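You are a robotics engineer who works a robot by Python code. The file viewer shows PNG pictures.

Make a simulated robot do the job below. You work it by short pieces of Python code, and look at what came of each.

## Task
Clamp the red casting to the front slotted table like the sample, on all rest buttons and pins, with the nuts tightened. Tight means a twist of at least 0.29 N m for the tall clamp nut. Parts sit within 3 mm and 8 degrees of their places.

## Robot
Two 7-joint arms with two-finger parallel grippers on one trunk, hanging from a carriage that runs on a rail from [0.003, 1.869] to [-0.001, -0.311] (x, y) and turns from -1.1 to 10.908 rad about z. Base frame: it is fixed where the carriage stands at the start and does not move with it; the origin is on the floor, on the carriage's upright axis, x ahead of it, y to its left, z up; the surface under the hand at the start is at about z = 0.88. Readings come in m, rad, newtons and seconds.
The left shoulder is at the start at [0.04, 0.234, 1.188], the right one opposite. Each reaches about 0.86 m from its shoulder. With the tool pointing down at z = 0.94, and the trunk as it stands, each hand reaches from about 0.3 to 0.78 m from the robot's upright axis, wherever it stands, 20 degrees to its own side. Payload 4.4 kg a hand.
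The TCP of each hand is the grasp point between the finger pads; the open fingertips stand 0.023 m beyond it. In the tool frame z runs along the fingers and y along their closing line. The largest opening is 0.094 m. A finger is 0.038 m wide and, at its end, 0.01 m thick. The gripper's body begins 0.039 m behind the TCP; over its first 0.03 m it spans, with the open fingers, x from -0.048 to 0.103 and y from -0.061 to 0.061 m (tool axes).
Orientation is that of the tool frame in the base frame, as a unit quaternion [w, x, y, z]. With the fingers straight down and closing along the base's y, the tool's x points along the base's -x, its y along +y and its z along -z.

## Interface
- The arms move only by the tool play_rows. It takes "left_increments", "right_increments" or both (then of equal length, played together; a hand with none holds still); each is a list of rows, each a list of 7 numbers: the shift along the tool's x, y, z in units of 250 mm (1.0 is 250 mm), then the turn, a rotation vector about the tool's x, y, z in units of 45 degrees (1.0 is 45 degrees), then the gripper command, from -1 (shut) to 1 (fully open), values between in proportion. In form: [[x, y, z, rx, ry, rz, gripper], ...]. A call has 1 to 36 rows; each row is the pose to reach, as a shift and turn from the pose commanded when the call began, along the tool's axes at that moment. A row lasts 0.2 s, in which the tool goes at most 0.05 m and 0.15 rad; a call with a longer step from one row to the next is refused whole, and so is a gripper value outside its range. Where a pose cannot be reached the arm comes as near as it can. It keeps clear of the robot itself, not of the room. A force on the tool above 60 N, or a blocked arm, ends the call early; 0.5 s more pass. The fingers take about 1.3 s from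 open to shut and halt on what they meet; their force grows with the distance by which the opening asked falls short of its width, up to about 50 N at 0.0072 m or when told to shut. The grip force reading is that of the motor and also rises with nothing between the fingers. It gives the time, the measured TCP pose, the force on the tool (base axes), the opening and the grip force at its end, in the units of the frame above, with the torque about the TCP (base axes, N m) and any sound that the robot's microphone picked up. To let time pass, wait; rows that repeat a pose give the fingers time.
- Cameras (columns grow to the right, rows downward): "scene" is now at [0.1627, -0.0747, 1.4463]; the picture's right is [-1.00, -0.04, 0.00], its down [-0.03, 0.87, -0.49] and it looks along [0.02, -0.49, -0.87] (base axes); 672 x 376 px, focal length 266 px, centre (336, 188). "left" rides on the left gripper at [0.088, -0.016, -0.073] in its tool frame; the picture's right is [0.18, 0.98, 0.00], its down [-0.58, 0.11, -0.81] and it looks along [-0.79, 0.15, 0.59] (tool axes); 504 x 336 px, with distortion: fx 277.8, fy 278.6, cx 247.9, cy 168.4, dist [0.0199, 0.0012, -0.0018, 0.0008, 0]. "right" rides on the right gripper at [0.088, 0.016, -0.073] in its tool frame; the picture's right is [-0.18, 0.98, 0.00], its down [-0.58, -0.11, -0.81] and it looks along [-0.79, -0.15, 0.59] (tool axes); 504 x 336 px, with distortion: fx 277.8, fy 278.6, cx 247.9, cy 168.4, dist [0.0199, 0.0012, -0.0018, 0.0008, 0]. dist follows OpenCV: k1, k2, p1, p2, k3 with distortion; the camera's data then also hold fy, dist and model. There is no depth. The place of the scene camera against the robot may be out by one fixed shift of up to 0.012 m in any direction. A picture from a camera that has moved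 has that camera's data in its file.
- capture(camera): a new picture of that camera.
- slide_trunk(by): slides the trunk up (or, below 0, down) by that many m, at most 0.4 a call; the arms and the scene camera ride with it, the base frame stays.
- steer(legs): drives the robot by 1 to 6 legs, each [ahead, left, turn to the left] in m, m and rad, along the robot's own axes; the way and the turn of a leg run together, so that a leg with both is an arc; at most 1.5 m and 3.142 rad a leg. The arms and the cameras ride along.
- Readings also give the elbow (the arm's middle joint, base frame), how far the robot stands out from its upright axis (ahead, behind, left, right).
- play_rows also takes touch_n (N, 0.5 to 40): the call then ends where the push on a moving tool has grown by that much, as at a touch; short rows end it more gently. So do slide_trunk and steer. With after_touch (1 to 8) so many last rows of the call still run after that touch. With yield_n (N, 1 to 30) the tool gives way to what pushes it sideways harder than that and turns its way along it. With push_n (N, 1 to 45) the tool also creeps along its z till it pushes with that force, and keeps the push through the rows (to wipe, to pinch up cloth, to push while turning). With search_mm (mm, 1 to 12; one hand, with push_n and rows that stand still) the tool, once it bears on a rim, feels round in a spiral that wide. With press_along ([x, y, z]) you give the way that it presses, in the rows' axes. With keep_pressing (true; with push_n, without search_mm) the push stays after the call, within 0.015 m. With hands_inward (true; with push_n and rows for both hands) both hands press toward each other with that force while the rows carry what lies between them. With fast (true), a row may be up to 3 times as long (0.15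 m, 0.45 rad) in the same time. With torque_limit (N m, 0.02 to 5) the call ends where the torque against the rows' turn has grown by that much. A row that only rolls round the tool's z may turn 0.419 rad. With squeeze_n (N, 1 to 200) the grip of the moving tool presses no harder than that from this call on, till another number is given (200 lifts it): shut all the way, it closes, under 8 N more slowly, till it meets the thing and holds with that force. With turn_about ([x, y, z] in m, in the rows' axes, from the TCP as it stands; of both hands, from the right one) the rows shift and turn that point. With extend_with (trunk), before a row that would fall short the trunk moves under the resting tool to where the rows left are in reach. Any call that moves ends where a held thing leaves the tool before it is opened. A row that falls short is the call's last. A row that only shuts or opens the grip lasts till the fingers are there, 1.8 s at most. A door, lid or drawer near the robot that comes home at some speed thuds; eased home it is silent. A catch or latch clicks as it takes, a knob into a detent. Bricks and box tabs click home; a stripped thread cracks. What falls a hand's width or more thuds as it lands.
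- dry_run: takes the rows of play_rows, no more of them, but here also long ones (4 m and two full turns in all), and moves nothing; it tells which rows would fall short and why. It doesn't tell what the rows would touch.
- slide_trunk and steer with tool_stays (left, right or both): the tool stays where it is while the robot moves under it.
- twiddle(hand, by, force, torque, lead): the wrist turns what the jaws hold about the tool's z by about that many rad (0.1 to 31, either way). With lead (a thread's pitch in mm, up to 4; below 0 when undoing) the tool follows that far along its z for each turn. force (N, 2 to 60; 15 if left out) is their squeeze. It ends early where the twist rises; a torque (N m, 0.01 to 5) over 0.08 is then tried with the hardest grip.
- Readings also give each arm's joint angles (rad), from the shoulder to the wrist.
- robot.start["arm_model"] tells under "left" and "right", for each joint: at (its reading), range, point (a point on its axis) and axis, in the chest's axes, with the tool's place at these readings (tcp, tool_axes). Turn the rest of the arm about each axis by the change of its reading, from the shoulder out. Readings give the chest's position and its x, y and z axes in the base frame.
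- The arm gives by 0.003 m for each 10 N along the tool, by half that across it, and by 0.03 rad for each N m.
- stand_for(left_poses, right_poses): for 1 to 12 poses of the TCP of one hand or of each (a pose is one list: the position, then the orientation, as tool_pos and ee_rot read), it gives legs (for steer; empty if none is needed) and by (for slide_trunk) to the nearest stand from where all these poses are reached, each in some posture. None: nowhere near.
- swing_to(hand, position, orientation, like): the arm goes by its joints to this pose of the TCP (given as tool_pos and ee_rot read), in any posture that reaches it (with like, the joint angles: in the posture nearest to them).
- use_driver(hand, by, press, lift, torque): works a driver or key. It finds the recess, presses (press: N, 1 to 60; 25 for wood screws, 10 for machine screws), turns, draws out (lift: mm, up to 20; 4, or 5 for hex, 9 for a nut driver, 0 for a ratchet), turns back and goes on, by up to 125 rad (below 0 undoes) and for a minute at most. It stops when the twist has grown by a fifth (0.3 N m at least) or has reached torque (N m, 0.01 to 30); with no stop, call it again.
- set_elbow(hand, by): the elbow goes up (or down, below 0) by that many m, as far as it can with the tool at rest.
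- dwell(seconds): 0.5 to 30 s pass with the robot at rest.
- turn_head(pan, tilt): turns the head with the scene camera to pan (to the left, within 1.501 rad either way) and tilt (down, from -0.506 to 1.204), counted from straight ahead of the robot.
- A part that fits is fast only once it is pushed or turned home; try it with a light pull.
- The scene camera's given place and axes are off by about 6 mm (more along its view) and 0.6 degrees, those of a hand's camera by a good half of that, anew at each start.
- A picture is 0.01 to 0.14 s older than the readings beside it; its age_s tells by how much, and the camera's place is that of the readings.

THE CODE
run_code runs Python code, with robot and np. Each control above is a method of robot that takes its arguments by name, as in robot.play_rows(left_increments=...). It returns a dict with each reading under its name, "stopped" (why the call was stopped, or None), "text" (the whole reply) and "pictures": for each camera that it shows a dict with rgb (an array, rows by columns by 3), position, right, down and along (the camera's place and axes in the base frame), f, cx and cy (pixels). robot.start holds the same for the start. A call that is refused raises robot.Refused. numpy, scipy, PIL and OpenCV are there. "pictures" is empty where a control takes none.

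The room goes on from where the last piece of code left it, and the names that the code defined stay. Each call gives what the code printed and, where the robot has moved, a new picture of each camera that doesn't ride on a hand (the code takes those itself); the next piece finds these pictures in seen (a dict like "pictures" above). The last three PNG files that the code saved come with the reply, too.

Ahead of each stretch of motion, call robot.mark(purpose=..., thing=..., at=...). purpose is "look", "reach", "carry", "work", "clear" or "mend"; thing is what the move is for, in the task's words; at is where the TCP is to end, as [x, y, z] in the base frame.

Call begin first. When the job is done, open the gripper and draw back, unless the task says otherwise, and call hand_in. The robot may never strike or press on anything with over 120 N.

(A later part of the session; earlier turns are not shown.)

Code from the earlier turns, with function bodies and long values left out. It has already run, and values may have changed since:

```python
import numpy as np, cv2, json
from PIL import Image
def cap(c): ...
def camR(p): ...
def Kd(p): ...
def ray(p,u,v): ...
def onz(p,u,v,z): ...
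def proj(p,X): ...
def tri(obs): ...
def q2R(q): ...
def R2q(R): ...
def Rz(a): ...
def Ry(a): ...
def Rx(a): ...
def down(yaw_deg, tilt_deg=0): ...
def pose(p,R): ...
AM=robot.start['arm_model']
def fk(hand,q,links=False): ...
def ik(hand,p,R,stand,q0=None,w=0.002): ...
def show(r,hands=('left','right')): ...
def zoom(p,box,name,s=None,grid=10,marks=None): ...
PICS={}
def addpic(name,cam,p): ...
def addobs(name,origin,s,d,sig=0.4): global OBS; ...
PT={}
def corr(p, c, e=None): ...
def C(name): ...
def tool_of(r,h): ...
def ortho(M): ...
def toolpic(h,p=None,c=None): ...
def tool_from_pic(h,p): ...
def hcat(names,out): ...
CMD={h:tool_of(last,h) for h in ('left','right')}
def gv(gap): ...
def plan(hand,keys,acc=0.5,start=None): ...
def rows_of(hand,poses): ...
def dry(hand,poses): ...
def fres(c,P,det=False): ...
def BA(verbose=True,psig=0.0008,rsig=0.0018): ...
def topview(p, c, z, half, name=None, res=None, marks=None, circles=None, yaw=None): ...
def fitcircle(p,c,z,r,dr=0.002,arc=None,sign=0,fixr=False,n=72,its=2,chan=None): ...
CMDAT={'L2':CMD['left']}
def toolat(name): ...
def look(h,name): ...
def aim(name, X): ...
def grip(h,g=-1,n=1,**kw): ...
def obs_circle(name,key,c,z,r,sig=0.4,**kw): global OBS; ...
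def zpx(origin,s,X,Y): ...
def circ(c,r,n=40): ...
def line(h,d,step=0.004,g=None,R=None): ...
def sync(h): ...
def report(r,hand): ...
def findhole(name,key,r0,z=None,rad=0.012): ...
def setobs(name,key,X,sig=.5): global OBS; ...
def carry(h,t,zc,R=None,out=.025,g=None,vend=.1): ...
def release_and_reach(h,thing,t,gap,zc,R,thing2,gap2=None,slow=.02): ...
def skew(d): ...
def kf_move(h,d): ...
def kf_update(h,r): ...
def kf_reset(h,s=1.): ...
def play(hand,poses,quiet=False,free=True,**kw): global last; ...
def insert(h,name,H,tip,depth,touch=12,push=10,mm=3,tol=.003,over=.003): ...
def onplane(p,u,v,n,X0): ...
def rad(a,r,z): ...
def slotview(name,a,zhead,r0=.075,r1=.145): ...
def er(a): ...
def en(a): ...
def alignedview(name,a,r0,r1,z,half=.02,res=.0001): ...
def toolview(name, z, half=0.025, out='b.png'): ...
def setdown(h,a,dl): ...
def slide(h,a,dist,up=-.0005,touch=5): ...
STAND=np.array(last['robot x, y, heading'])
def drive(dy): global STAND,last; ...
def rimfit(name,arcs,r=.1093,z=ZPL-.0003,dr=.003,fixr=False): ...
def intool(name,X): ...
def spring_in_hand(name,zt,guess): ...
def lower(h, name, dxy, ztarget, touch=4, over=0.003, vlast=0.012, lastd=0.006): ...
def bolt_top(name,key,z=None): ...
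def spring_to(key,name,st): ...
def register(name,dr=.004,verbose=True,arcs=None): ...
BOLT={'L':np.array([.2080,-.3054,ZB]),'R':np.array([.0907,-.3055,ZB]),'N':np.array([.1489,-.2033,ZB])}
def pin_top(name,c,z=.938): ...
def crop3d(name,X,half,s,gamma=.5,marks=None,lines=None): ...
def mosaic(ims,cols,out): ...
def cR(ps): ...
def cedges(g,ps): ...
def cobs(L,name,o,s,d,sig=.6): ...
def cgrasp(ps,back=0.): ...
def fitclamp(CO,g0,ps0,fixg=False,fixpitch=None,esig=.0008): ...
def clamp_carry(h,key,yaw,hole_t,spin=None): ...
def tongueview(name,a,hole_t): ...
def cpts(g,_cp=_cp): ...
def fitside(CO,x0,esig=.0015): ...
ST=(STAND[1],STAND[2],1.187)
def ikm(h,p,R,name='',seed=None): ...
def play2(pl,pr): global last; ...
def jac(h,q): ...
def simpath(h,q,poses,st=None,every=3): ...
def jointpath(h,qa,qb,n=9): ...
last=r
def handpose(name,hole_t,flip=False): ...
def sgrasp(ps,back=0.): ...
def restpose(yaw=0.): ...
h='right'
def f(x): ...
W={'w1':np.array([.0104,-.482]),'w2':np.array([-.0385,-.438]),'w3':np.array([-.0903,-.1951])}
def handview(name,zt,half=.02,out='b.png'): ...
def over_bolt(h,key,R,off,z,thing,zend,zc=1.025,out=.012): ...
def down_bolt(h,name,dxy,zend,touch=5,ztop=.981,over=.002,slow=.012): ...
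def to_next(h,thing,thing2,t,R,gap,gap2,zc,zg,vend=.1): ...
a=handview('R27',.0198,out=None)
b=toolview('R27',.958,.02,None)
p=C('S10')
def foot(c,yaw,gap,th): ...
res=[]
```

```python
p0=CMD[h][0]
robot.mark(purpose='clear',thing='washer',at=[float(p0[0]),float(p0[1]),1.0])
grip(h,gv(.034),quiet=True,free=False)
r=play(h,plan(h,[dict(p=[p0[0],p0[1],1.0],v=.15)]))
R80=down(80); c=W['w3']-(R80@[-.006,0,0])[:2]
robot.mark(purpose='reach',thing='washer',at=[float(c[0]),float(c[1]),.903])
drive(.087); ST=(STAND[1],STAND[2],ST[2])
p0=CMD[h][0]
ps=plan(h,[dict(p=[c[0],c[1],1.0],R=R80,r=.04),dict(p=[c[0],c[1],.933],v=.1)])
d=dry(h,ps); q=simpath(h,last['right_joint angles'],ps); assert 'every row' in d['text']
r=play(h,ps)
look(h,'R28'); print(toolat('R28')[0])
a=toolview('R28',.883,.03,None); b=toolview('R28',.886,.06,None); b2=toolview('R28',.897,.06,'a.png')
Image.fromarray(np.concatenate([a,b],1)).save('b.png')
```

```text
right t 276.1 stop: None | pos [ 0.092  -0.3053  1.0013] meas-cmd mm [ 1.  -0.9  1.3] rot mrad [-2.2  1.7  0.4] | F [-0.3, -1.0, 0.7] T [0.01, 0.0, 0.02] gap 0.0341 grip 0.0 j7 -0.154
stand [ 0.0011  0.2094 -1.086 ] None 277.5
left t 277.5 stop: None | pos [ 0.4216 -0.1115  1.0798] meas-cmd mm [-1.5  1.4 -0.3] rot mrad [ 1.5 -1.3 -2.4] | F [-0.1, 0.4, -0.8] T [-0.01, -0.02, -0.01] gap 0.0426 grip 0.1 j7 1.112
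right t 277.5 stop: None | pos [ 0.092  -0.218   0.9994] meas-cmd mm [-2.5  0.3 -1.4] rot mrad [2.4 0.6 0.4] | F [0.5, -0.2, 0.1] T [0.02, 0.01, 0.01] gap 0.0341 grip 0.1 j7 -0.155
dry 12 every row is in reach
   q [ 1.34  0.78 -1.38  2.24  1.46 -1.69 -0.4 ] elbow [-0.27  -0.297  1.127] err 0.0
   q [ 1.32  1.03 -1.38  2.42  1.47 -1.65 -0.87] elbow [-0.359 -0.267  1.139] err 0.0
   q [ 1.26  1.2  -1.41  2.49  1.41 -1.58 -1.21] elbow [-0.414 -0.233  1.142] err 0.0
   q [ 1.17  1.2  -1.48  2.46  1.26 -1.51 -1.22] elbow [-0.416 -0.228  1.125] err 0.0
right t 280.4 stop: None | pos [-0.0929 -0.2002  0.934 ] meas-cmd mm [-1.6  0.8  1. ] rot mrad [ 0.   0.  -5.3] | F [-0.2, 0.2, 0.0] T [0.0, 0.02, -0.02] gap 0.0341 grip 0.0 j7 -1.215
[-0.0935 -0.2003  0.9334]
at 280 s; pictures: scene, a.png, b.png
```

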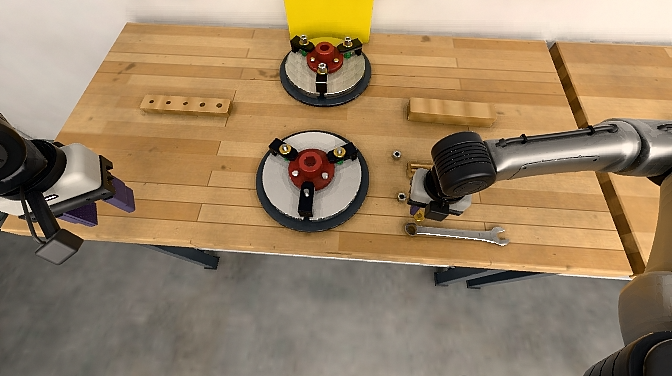

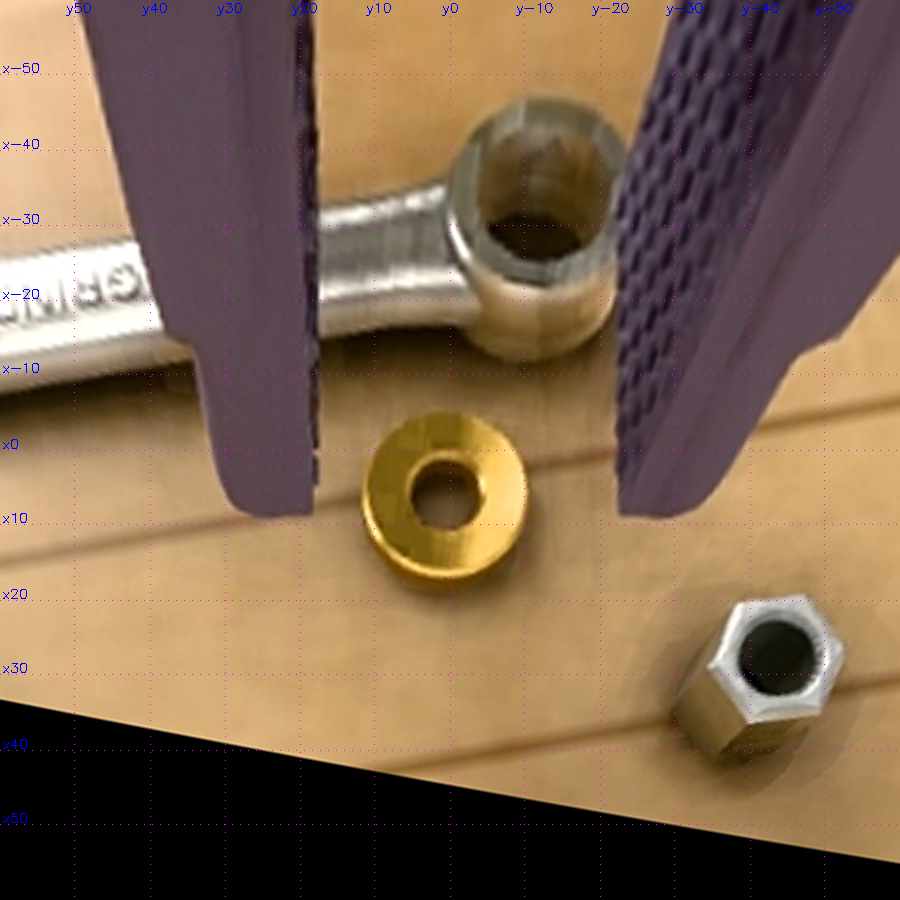

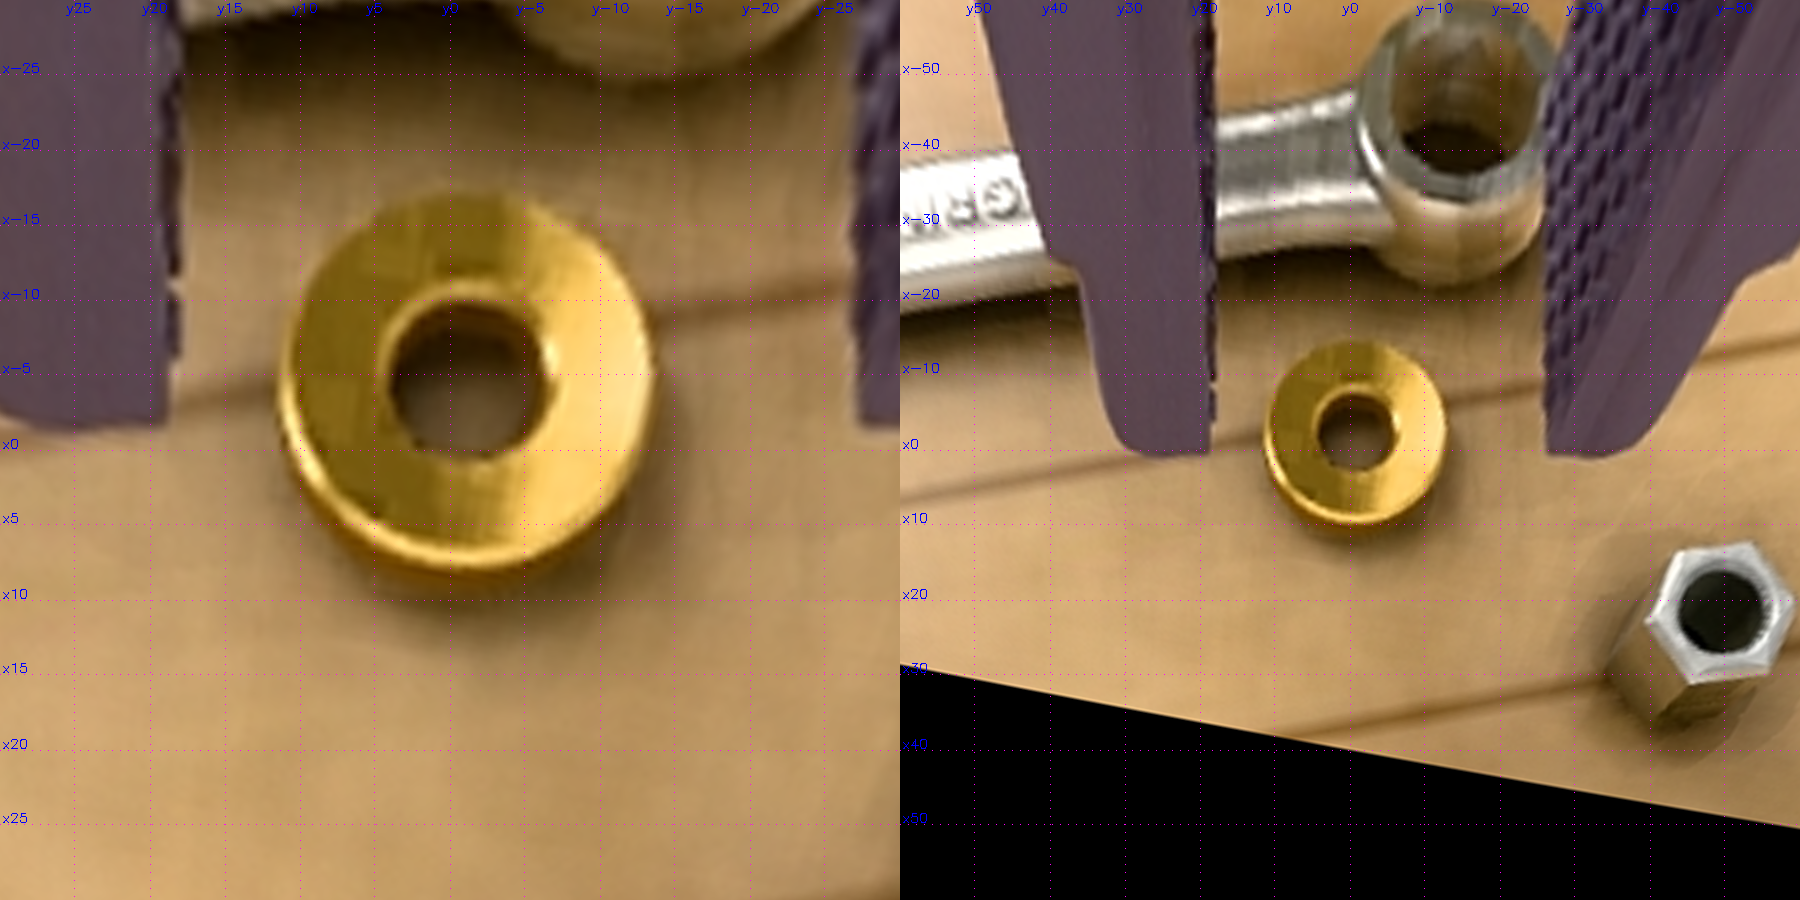

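```python
e=lower(h,'R28',(.0003,-.0011),.903,touch=3,over=.002)
assert abs(e)<.002
p0,R0c=CMD[h]
r=play(h,[(p0-[0,0,.0003],R0c,-1)],free=False,squeeze_n=25)
look(h,'R29'); print(toolat('R29')[0],CMD[h][0])
handview('R29',.0198)
```

```text
right t 282.7 stop: stopped in row 8 (right hand): the force on the tool changed by as much as was asked; the commanded pose now lies on the row's line, as far along as the tool got | pos [-0.09   -0.2015  0.9015] meas-cmd mm [ 0.9 -0.5  0. ] rot mrad [-0.1 -0.3 -3.4] | F [0.0, -0.4, 0.3] T [-0.02, 0.01, 0.03] gap 0.034 grip 0.1 j7 -1.223
z 0.9015 want 0.903
right t 284.1 stop: None | pos [-0.0901 -0.2015  0.9016] meas-cmd mm [ 0.8 -0.5  0.4] rot mrad [-0.1 -0.3 -3.4] | F [0.1, 0.6, 3.9] T [0.04, 0.04, 0.01] gap 0.0241 grip 18.7 j7 -1.223
[-0.0914 -0.2031  0.9023] [-0.0909 -0.201   0.9012]
at 284 s; pictures: scene, b.png
```

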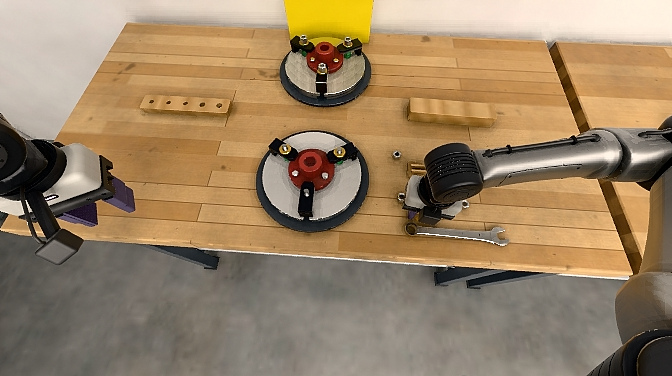

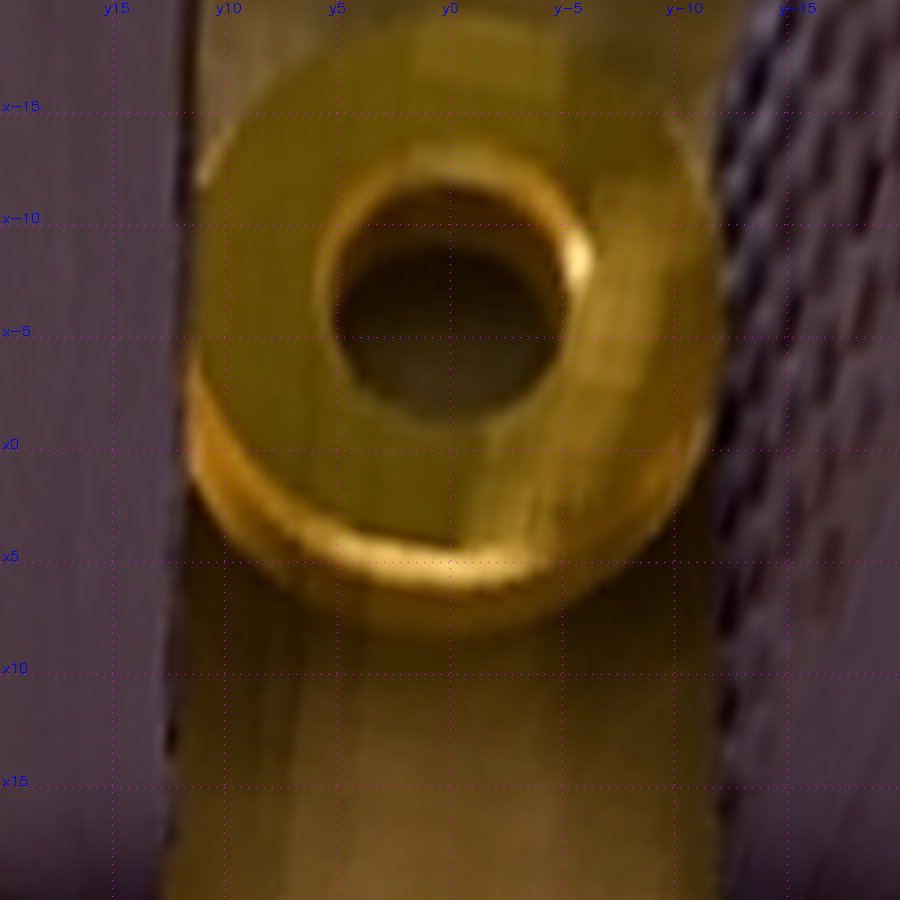

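```python
wt3=np.array([-.00645,-.0001,.0198]); R55=down(55)
r=over_bolt(h,'N',R55,wt3,1.001,'washer',.965,zc=1.028,out=.02)
look(h,'R30'); register('R30')
a=handview('R30',.0198,out=None); b=toolview('R30',.958,.02,None)
Image.fromarray(np.concatenate([a,b],1)).save('b.png')
Image.fromarray(cv2.resize(PICS['R30'][1]['rgb'],None,fx=2,fy=2,interpolation=cv2.INTER_CUBIC)).save('a.png')
```

```text
dry 13 every row is in reach
right t 286.9 stop: None | pos [ 0.1453 -0.2097  1.0022] meas-cmd mm [ 0.2 -1.2  1.2] rot mrad [-0.9 -2.7  0.5] | F [0.4, -0.5, 1.2] T [0.03, 0.0, -0.01] gap 0.0238 grip 23.9 j7 -0.567
R30 shift mm [-0.57 -1.12  0.95] n 65 res mm 0.11 tool [ 0.1455 -0.2104  1.0031]
at 287 s; pictures: scene, b.png, a.png
```

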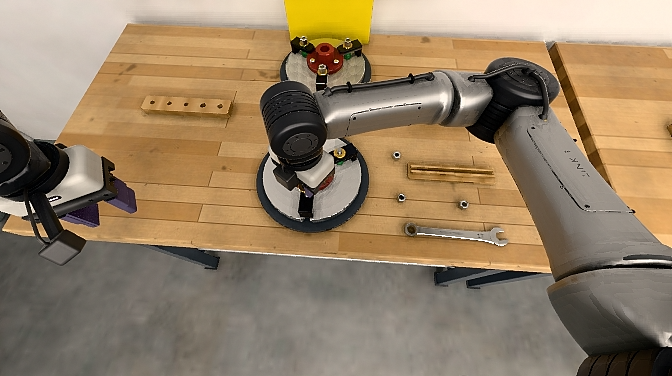

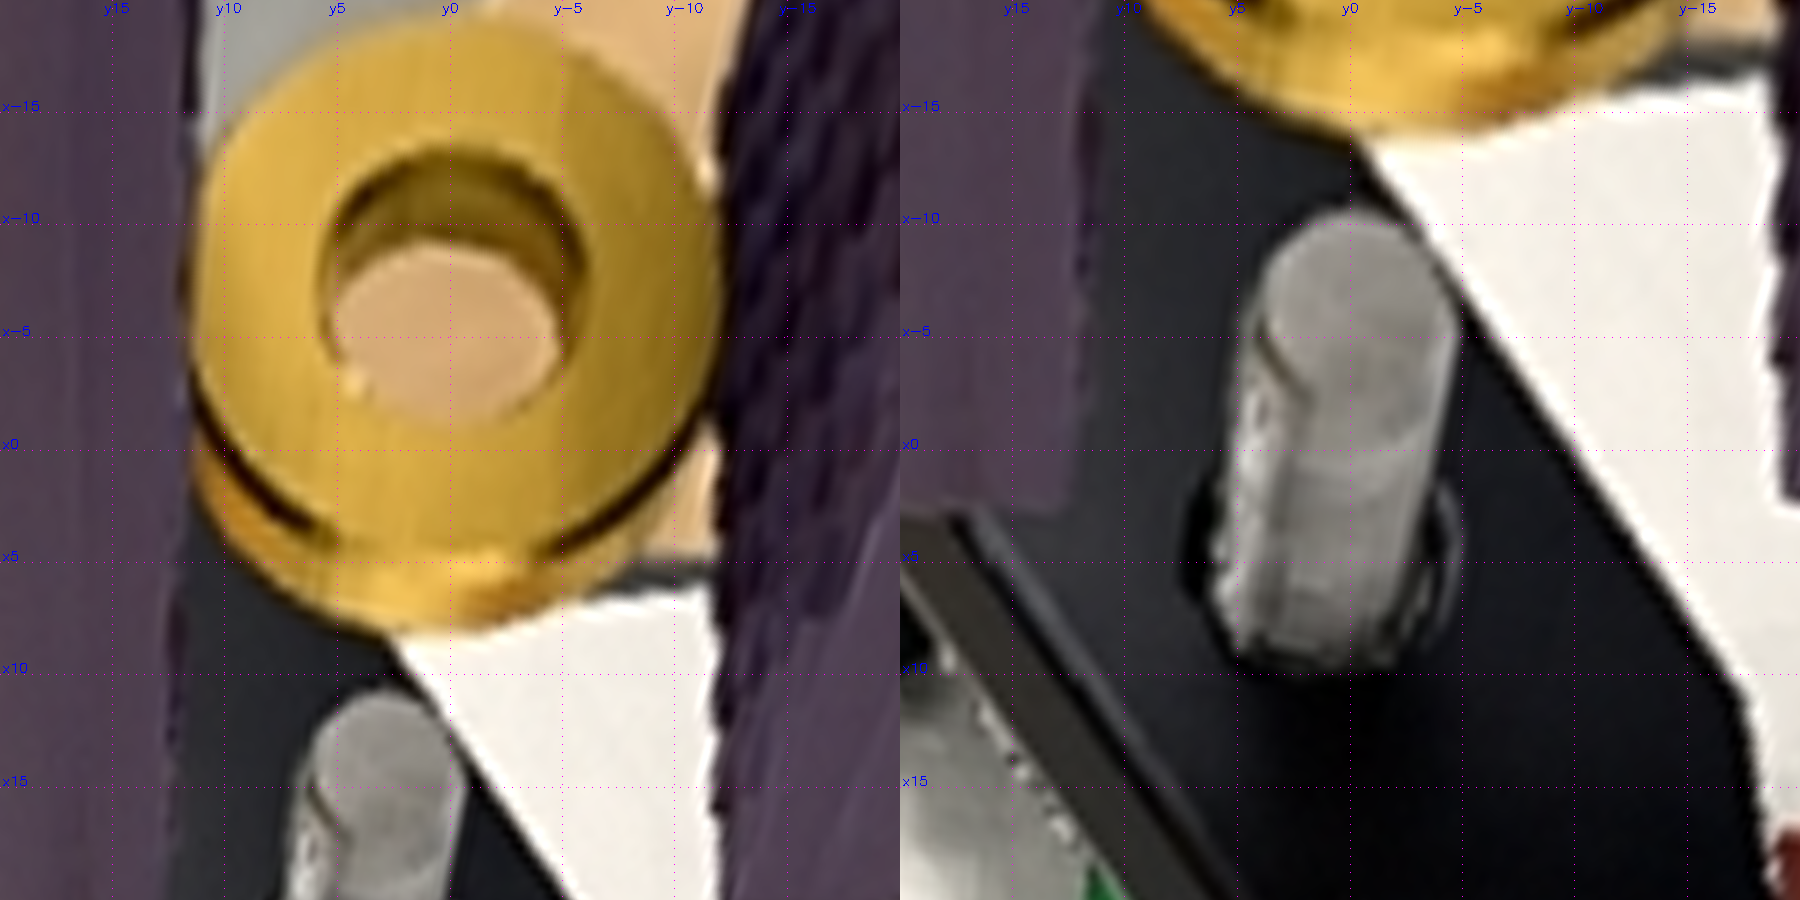

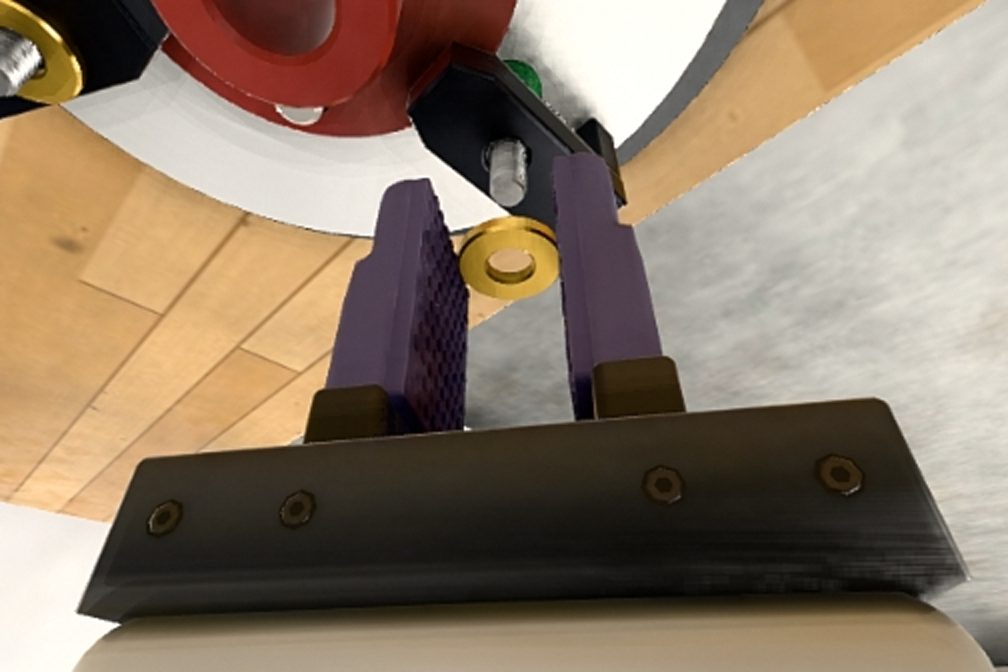

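```python
e=down_bolt(h,'R30',(-.0002,-.0001),.9645)
look(h,'R31'); register('R31')
a=handview('R31',.0198,out=None); b=toolview('R31',.958,.02,None)
Image.fromarray(np.concatenate([a,b],1)).save('b.png')
addpic('S11','scene',cap('scene'))
ims=[topview(C('R28'),PT['n2'],.897,.02)]+[topview(C('S10'),PT[k],.897,.02) for k in('n2','n1','n3')]
mosaic([cv2.resize(i,(600,600),interpolation=cv2.INTER_AREA) for i in ims],2,'a.png')
```

```text
right t 289.8 stop: stopped in row 11 (right hand): the force on the tool changed by as much as was asked; the commanded pose now lies on the row's line, as far along as the tool got | pos [ 0.1456 -0.2091  0.9661] meas-cmd mm [0.2 0.  0. ] rot mrad [-0.8 -2.3  0.5] | F [0.9, -0.2, 0.3] T [0.04, 0.0, 0.01] gap 0.0238 grip 24.1 j7 -0.583
z 0.9661 want 0.9645
R31 shift mm [ 0.06 -0.73  0.19] n 59 res mm 0.09 tool [ 0.1453 -0.2098  0.9661]
at 290 s; pictures: scene, b.png, a.png
```

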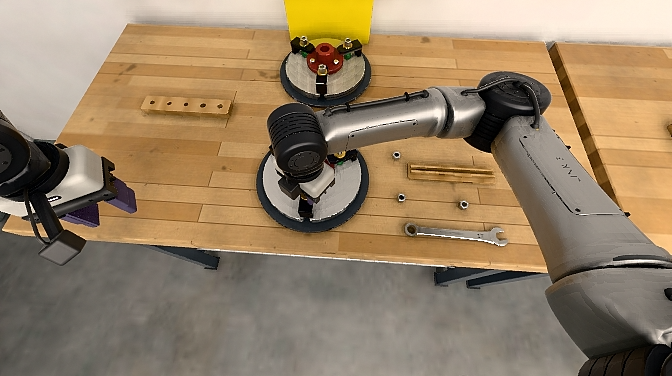

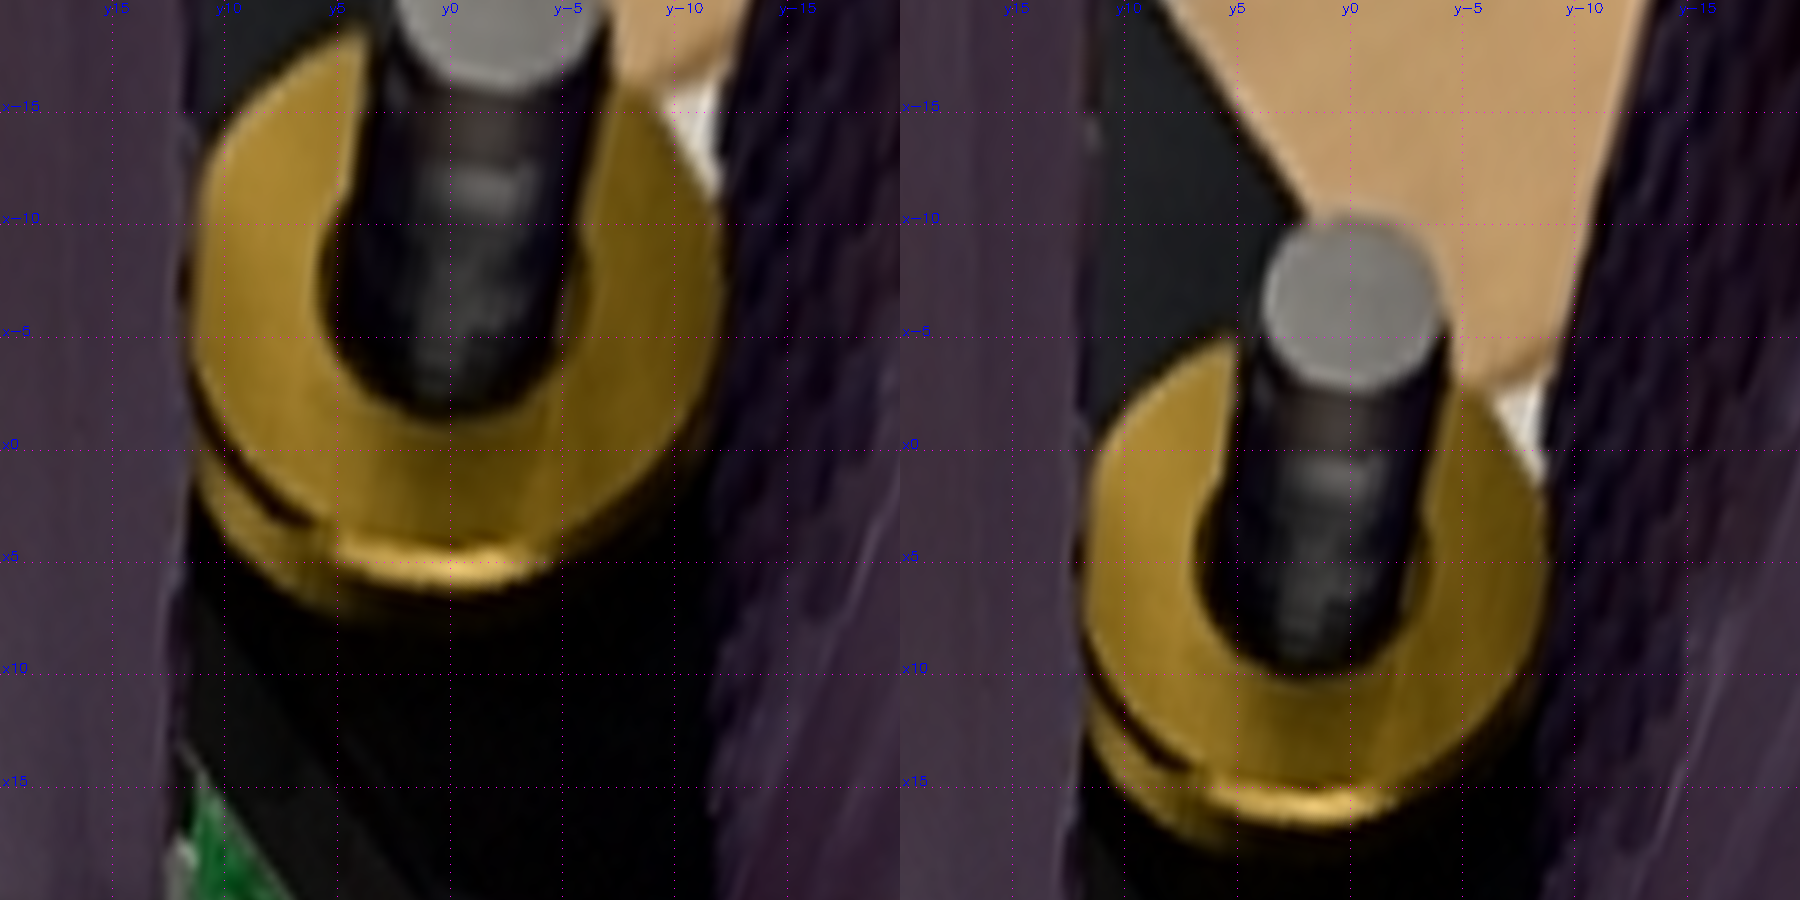

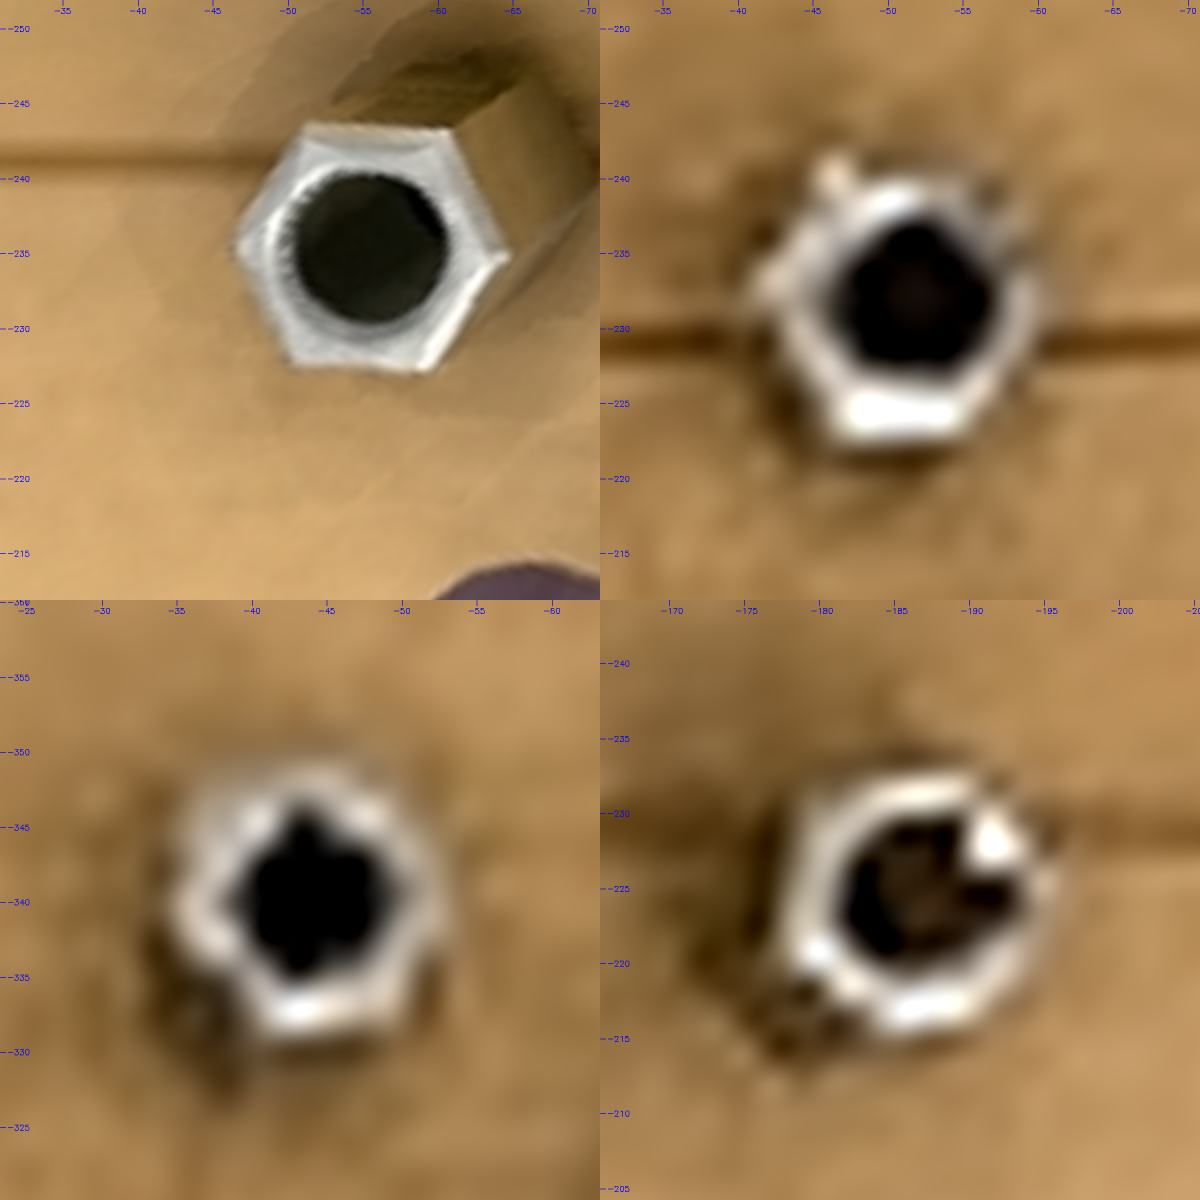

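```python
Rn2=down(57.5)
r=to_next(h,'washer','nut',np.r_[-.0517,-.2328,.935],Rn2,.034,.034,1.005,.907)
look(h,'R32'); print(toolat('R32')[0])
a=toolview('R32',.895,.02,None); b=toolview('R32',.880,.02,None)
Image.fromarray(np.concatenate([a,b],1)).save('b.png')
Image.fromarray(crop3d('R32',np.r_[-.0517,-.2328,.888],40,14,gamma=.8)).save('a.png')
```

```text
dry 11 every row is in reach
right t 293.0 stop: None | pos [-0.0517 -0.2312  0.9347] meas-cmd mm [ 0.   1.6 -0.3] rot mrad [ 1.9 -3.5 -2. ] | F [-0.4, 0.1, -0.5] T [0.0, 0.02, 0.0] gap 0.0339 grip 0.1 j7 -0.852
[-0.0521 -0.2312  0.9338]
at 293 s; pictures: scene, b.png, a.png
```

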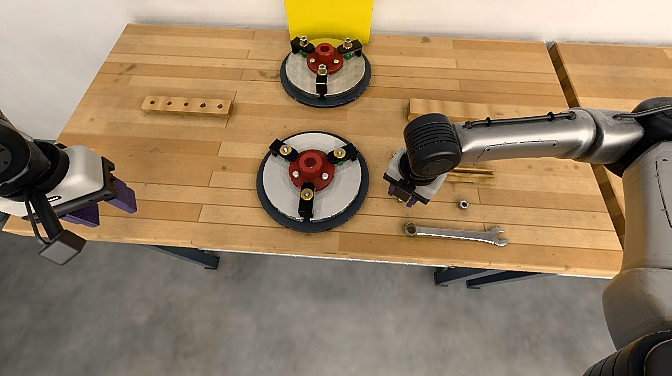

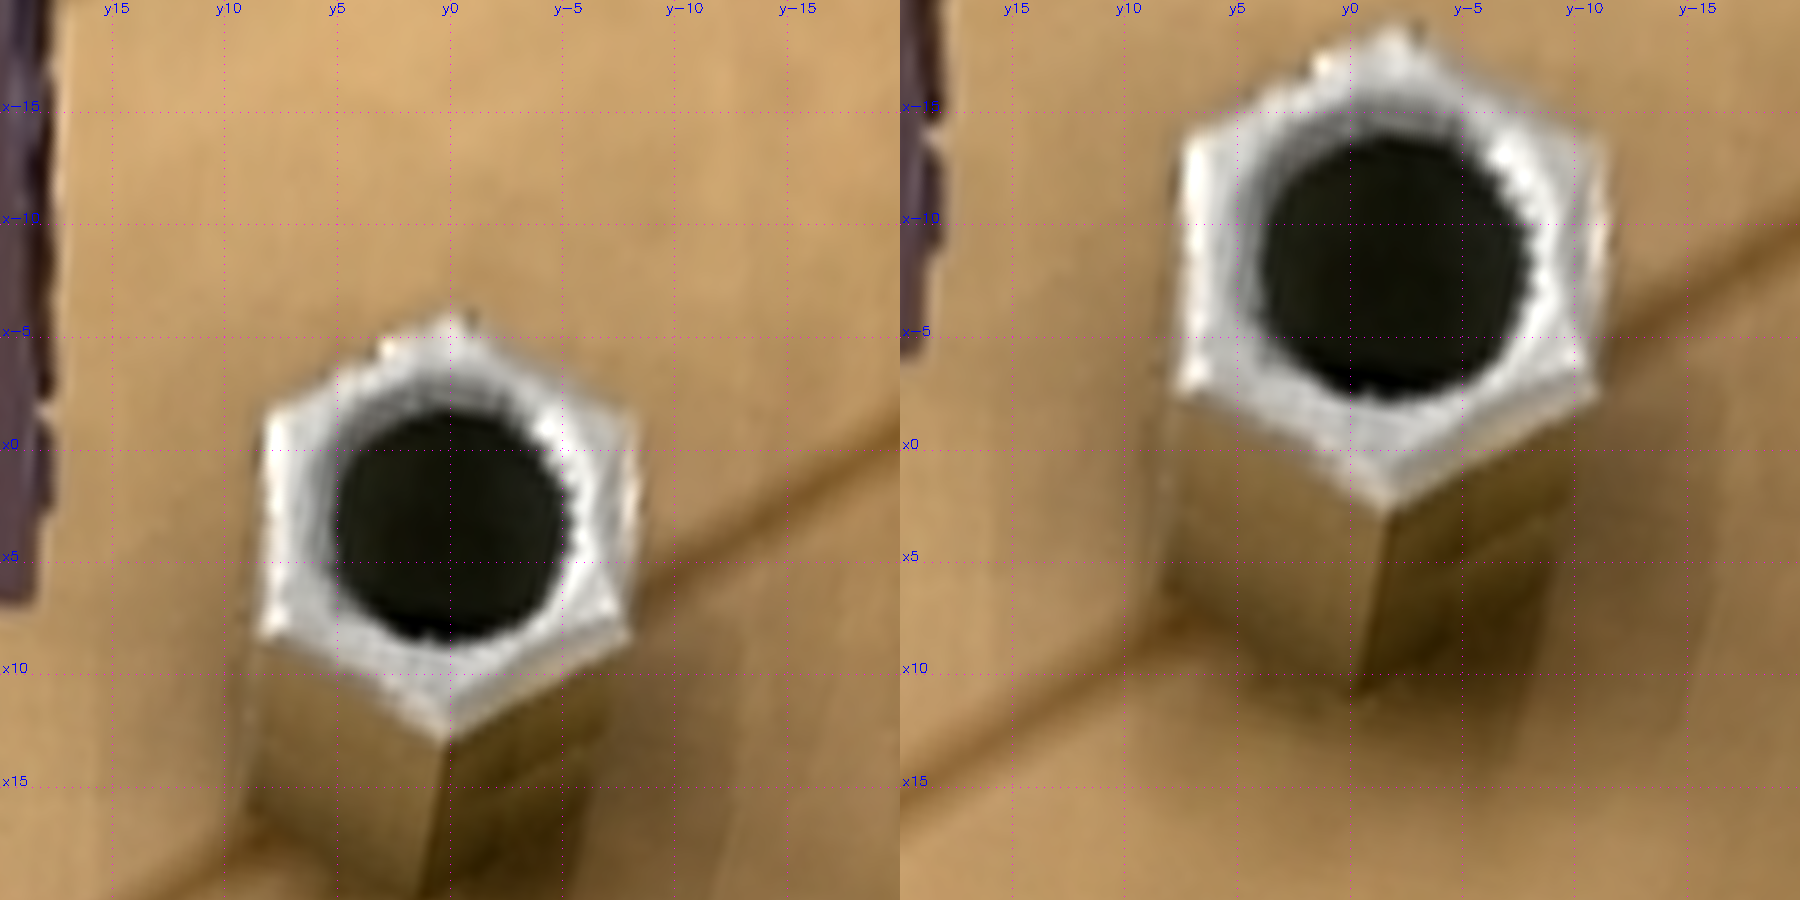

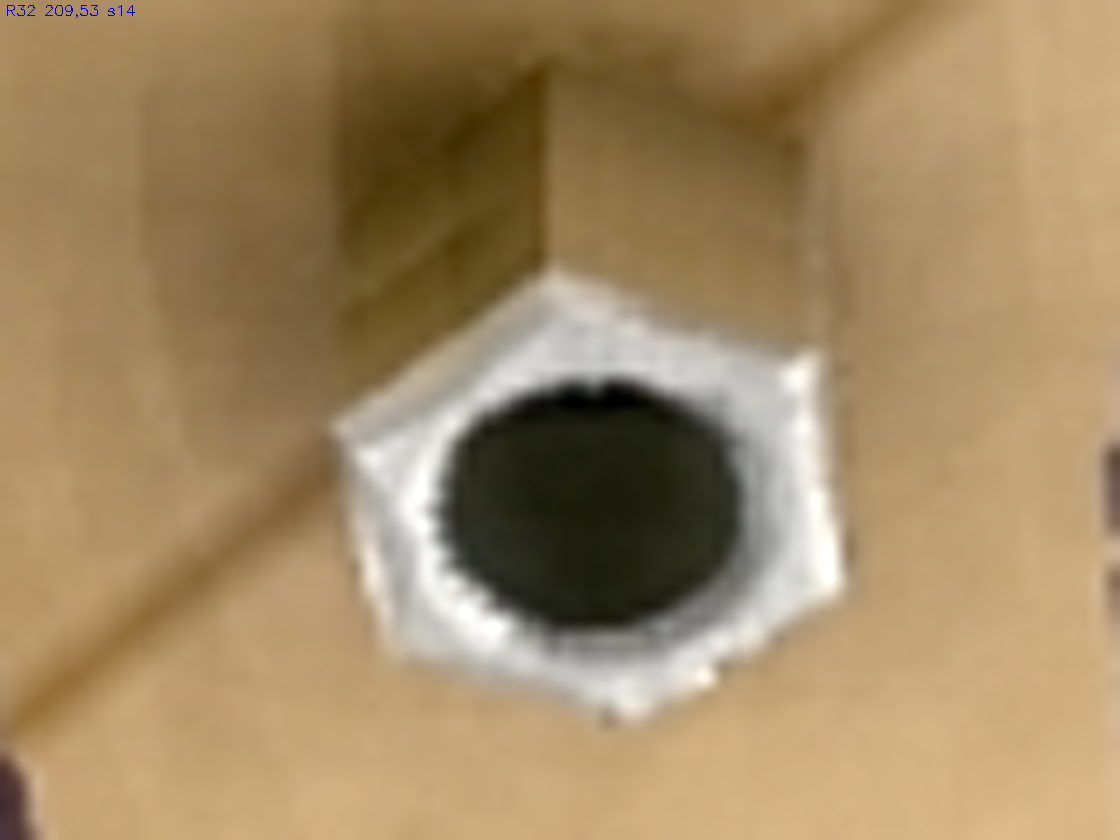

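```python
def down_grip(h,name,dxy,dz,R=None):
    tp,tR=toolat(name); c=CMDAT[name][0]+tR@np.r_[dxy,0]; c[2]=CMDAT[name][0][2]
    k=dict(p=c-[0,0,dz*.4],v=.08,r=.004)
    if R is not None: k['R']=R
    r=play(h,plan(h,[k,dict(p=c-[0,0,dz],v=.06)]))
    return grip(h,-1,free=False,squeeze_n=200)
r=down_grip(h,'R32',(.002,-.00025),.9345-.9068)
look(h,'R33'); print(toolat('R33')[0],CMD[h][0])
a=handview('R33',.0128,out=None); b=handview('R33',.0258,out=None)
Image.fromarray(np.concatenate([a,b],1)).save('b.png')
```

```text
right t 293.9 stop: None | pos [-0.0517 -0.2351  0.9071] meas-cmd mm [ 0.9 -1.5  0. ] rot mrad [ 4.4 -3.8 -1.4] | F [-0.2, -0.6, 1.1] T [0.01, -0.01, 0.0] gap 0.0339 grip 0.1 j7 -0.873
right t 294.9 stop: None | pos [-0.052  -0.2353  0.9072] meas-cmd mm [ 0.2 -1.1  0.1] rot mrad [ 1.2 -2.6 -1.3] | F [-1.0, 0.1, 0.3] T [0.03, -0.01, -0.02] gap 0.0162 grip 50.4 j7 -0.873
  + right_mean force [0.25, -0.06, -0.09]
[-0.0529 -0.2341  0.9072] [-0.0522 -0.2342  0.9071]
at 295 s; pictures: scene, b.png
```

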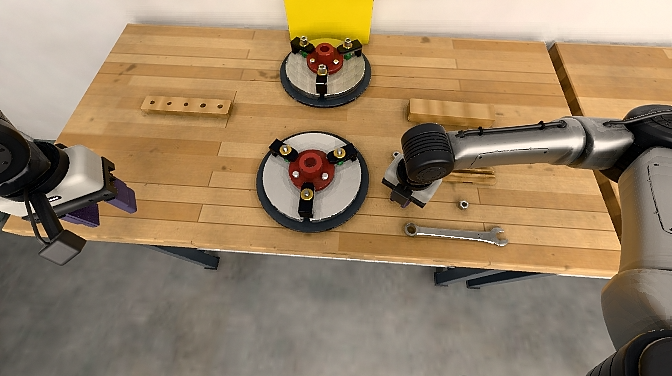

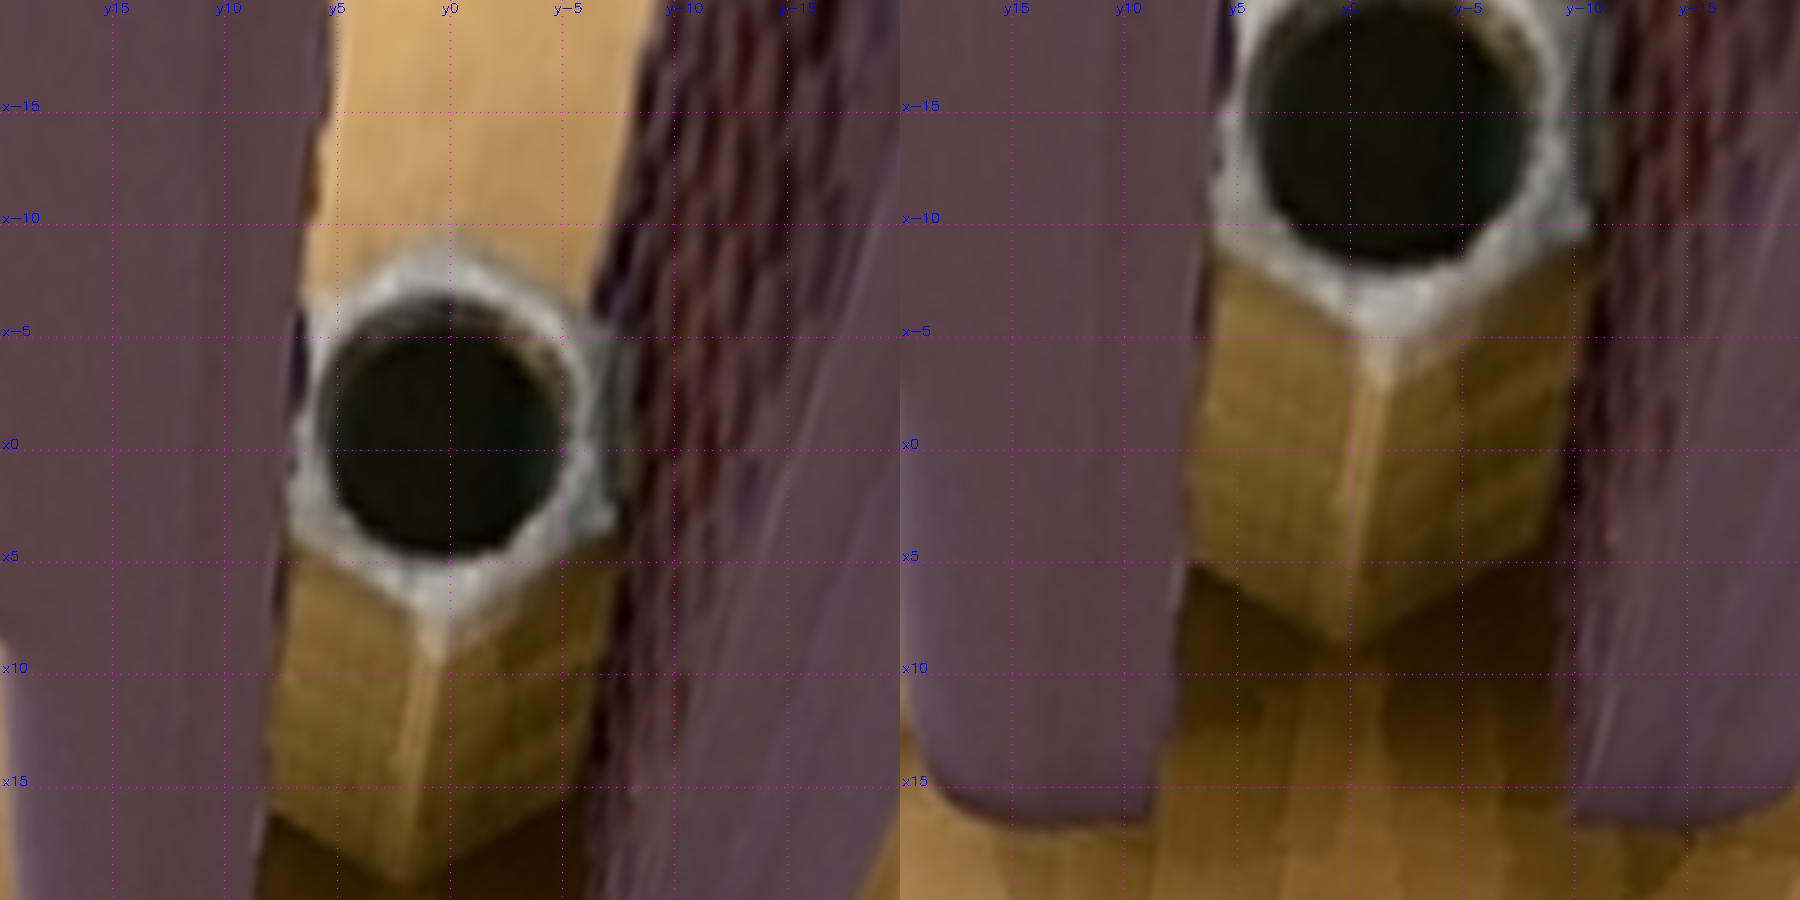

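```python
nt=np.array([-.0002,.0002,.0265]); BOLT['N']=np.array([.1492,-.2043,.958]); BOLT['R']=np.array([.0902,-.3064,.958]); BOLT['L']=np.array([.2080,-.3063,.958])
R140=down(140)
r=over_bolt(h,'N',R140,nt,1.003,'nut',.983,zc=1.03,out=.012)
look(h,'R34'); register('R34')
a=handview('R34',.0128,out=None); b=toolview('R34',.958,.02,None)
Image.fromarray(np.concatenate([a,b],1)).save('b.png')
Image.fromarray(cv2.resize(PICS['R34'][1]['rgb'],None,fx=2,fy=2,interpolation=cv2.INTER_CUBIC)).save('a.png')
print(intool('R34',BOLT['N']))
```

```text
dry 18 every row is in reach
right t 299.0 stop: None | pos [ 0.1483 -0.2042  1.0027] meas-cmd mm [-1.2  0.1 -0.3] rot mrad [-3.1  3.2 -2.3] | F [-0.3, -0.3, -0.7] T [-0.01, 0.0, 0.0] gap 0.0161 grip 50.4 j7 -2.026
R34 shift mm [ 1.27 -1.29  0.27] n 68 res mm 0.05 tool [ 0.1502 -0.2046  1.003 ]
[-0.001   0.0002  0.045 ]
at 299 s; pictures: scene, b.png, a.png
```

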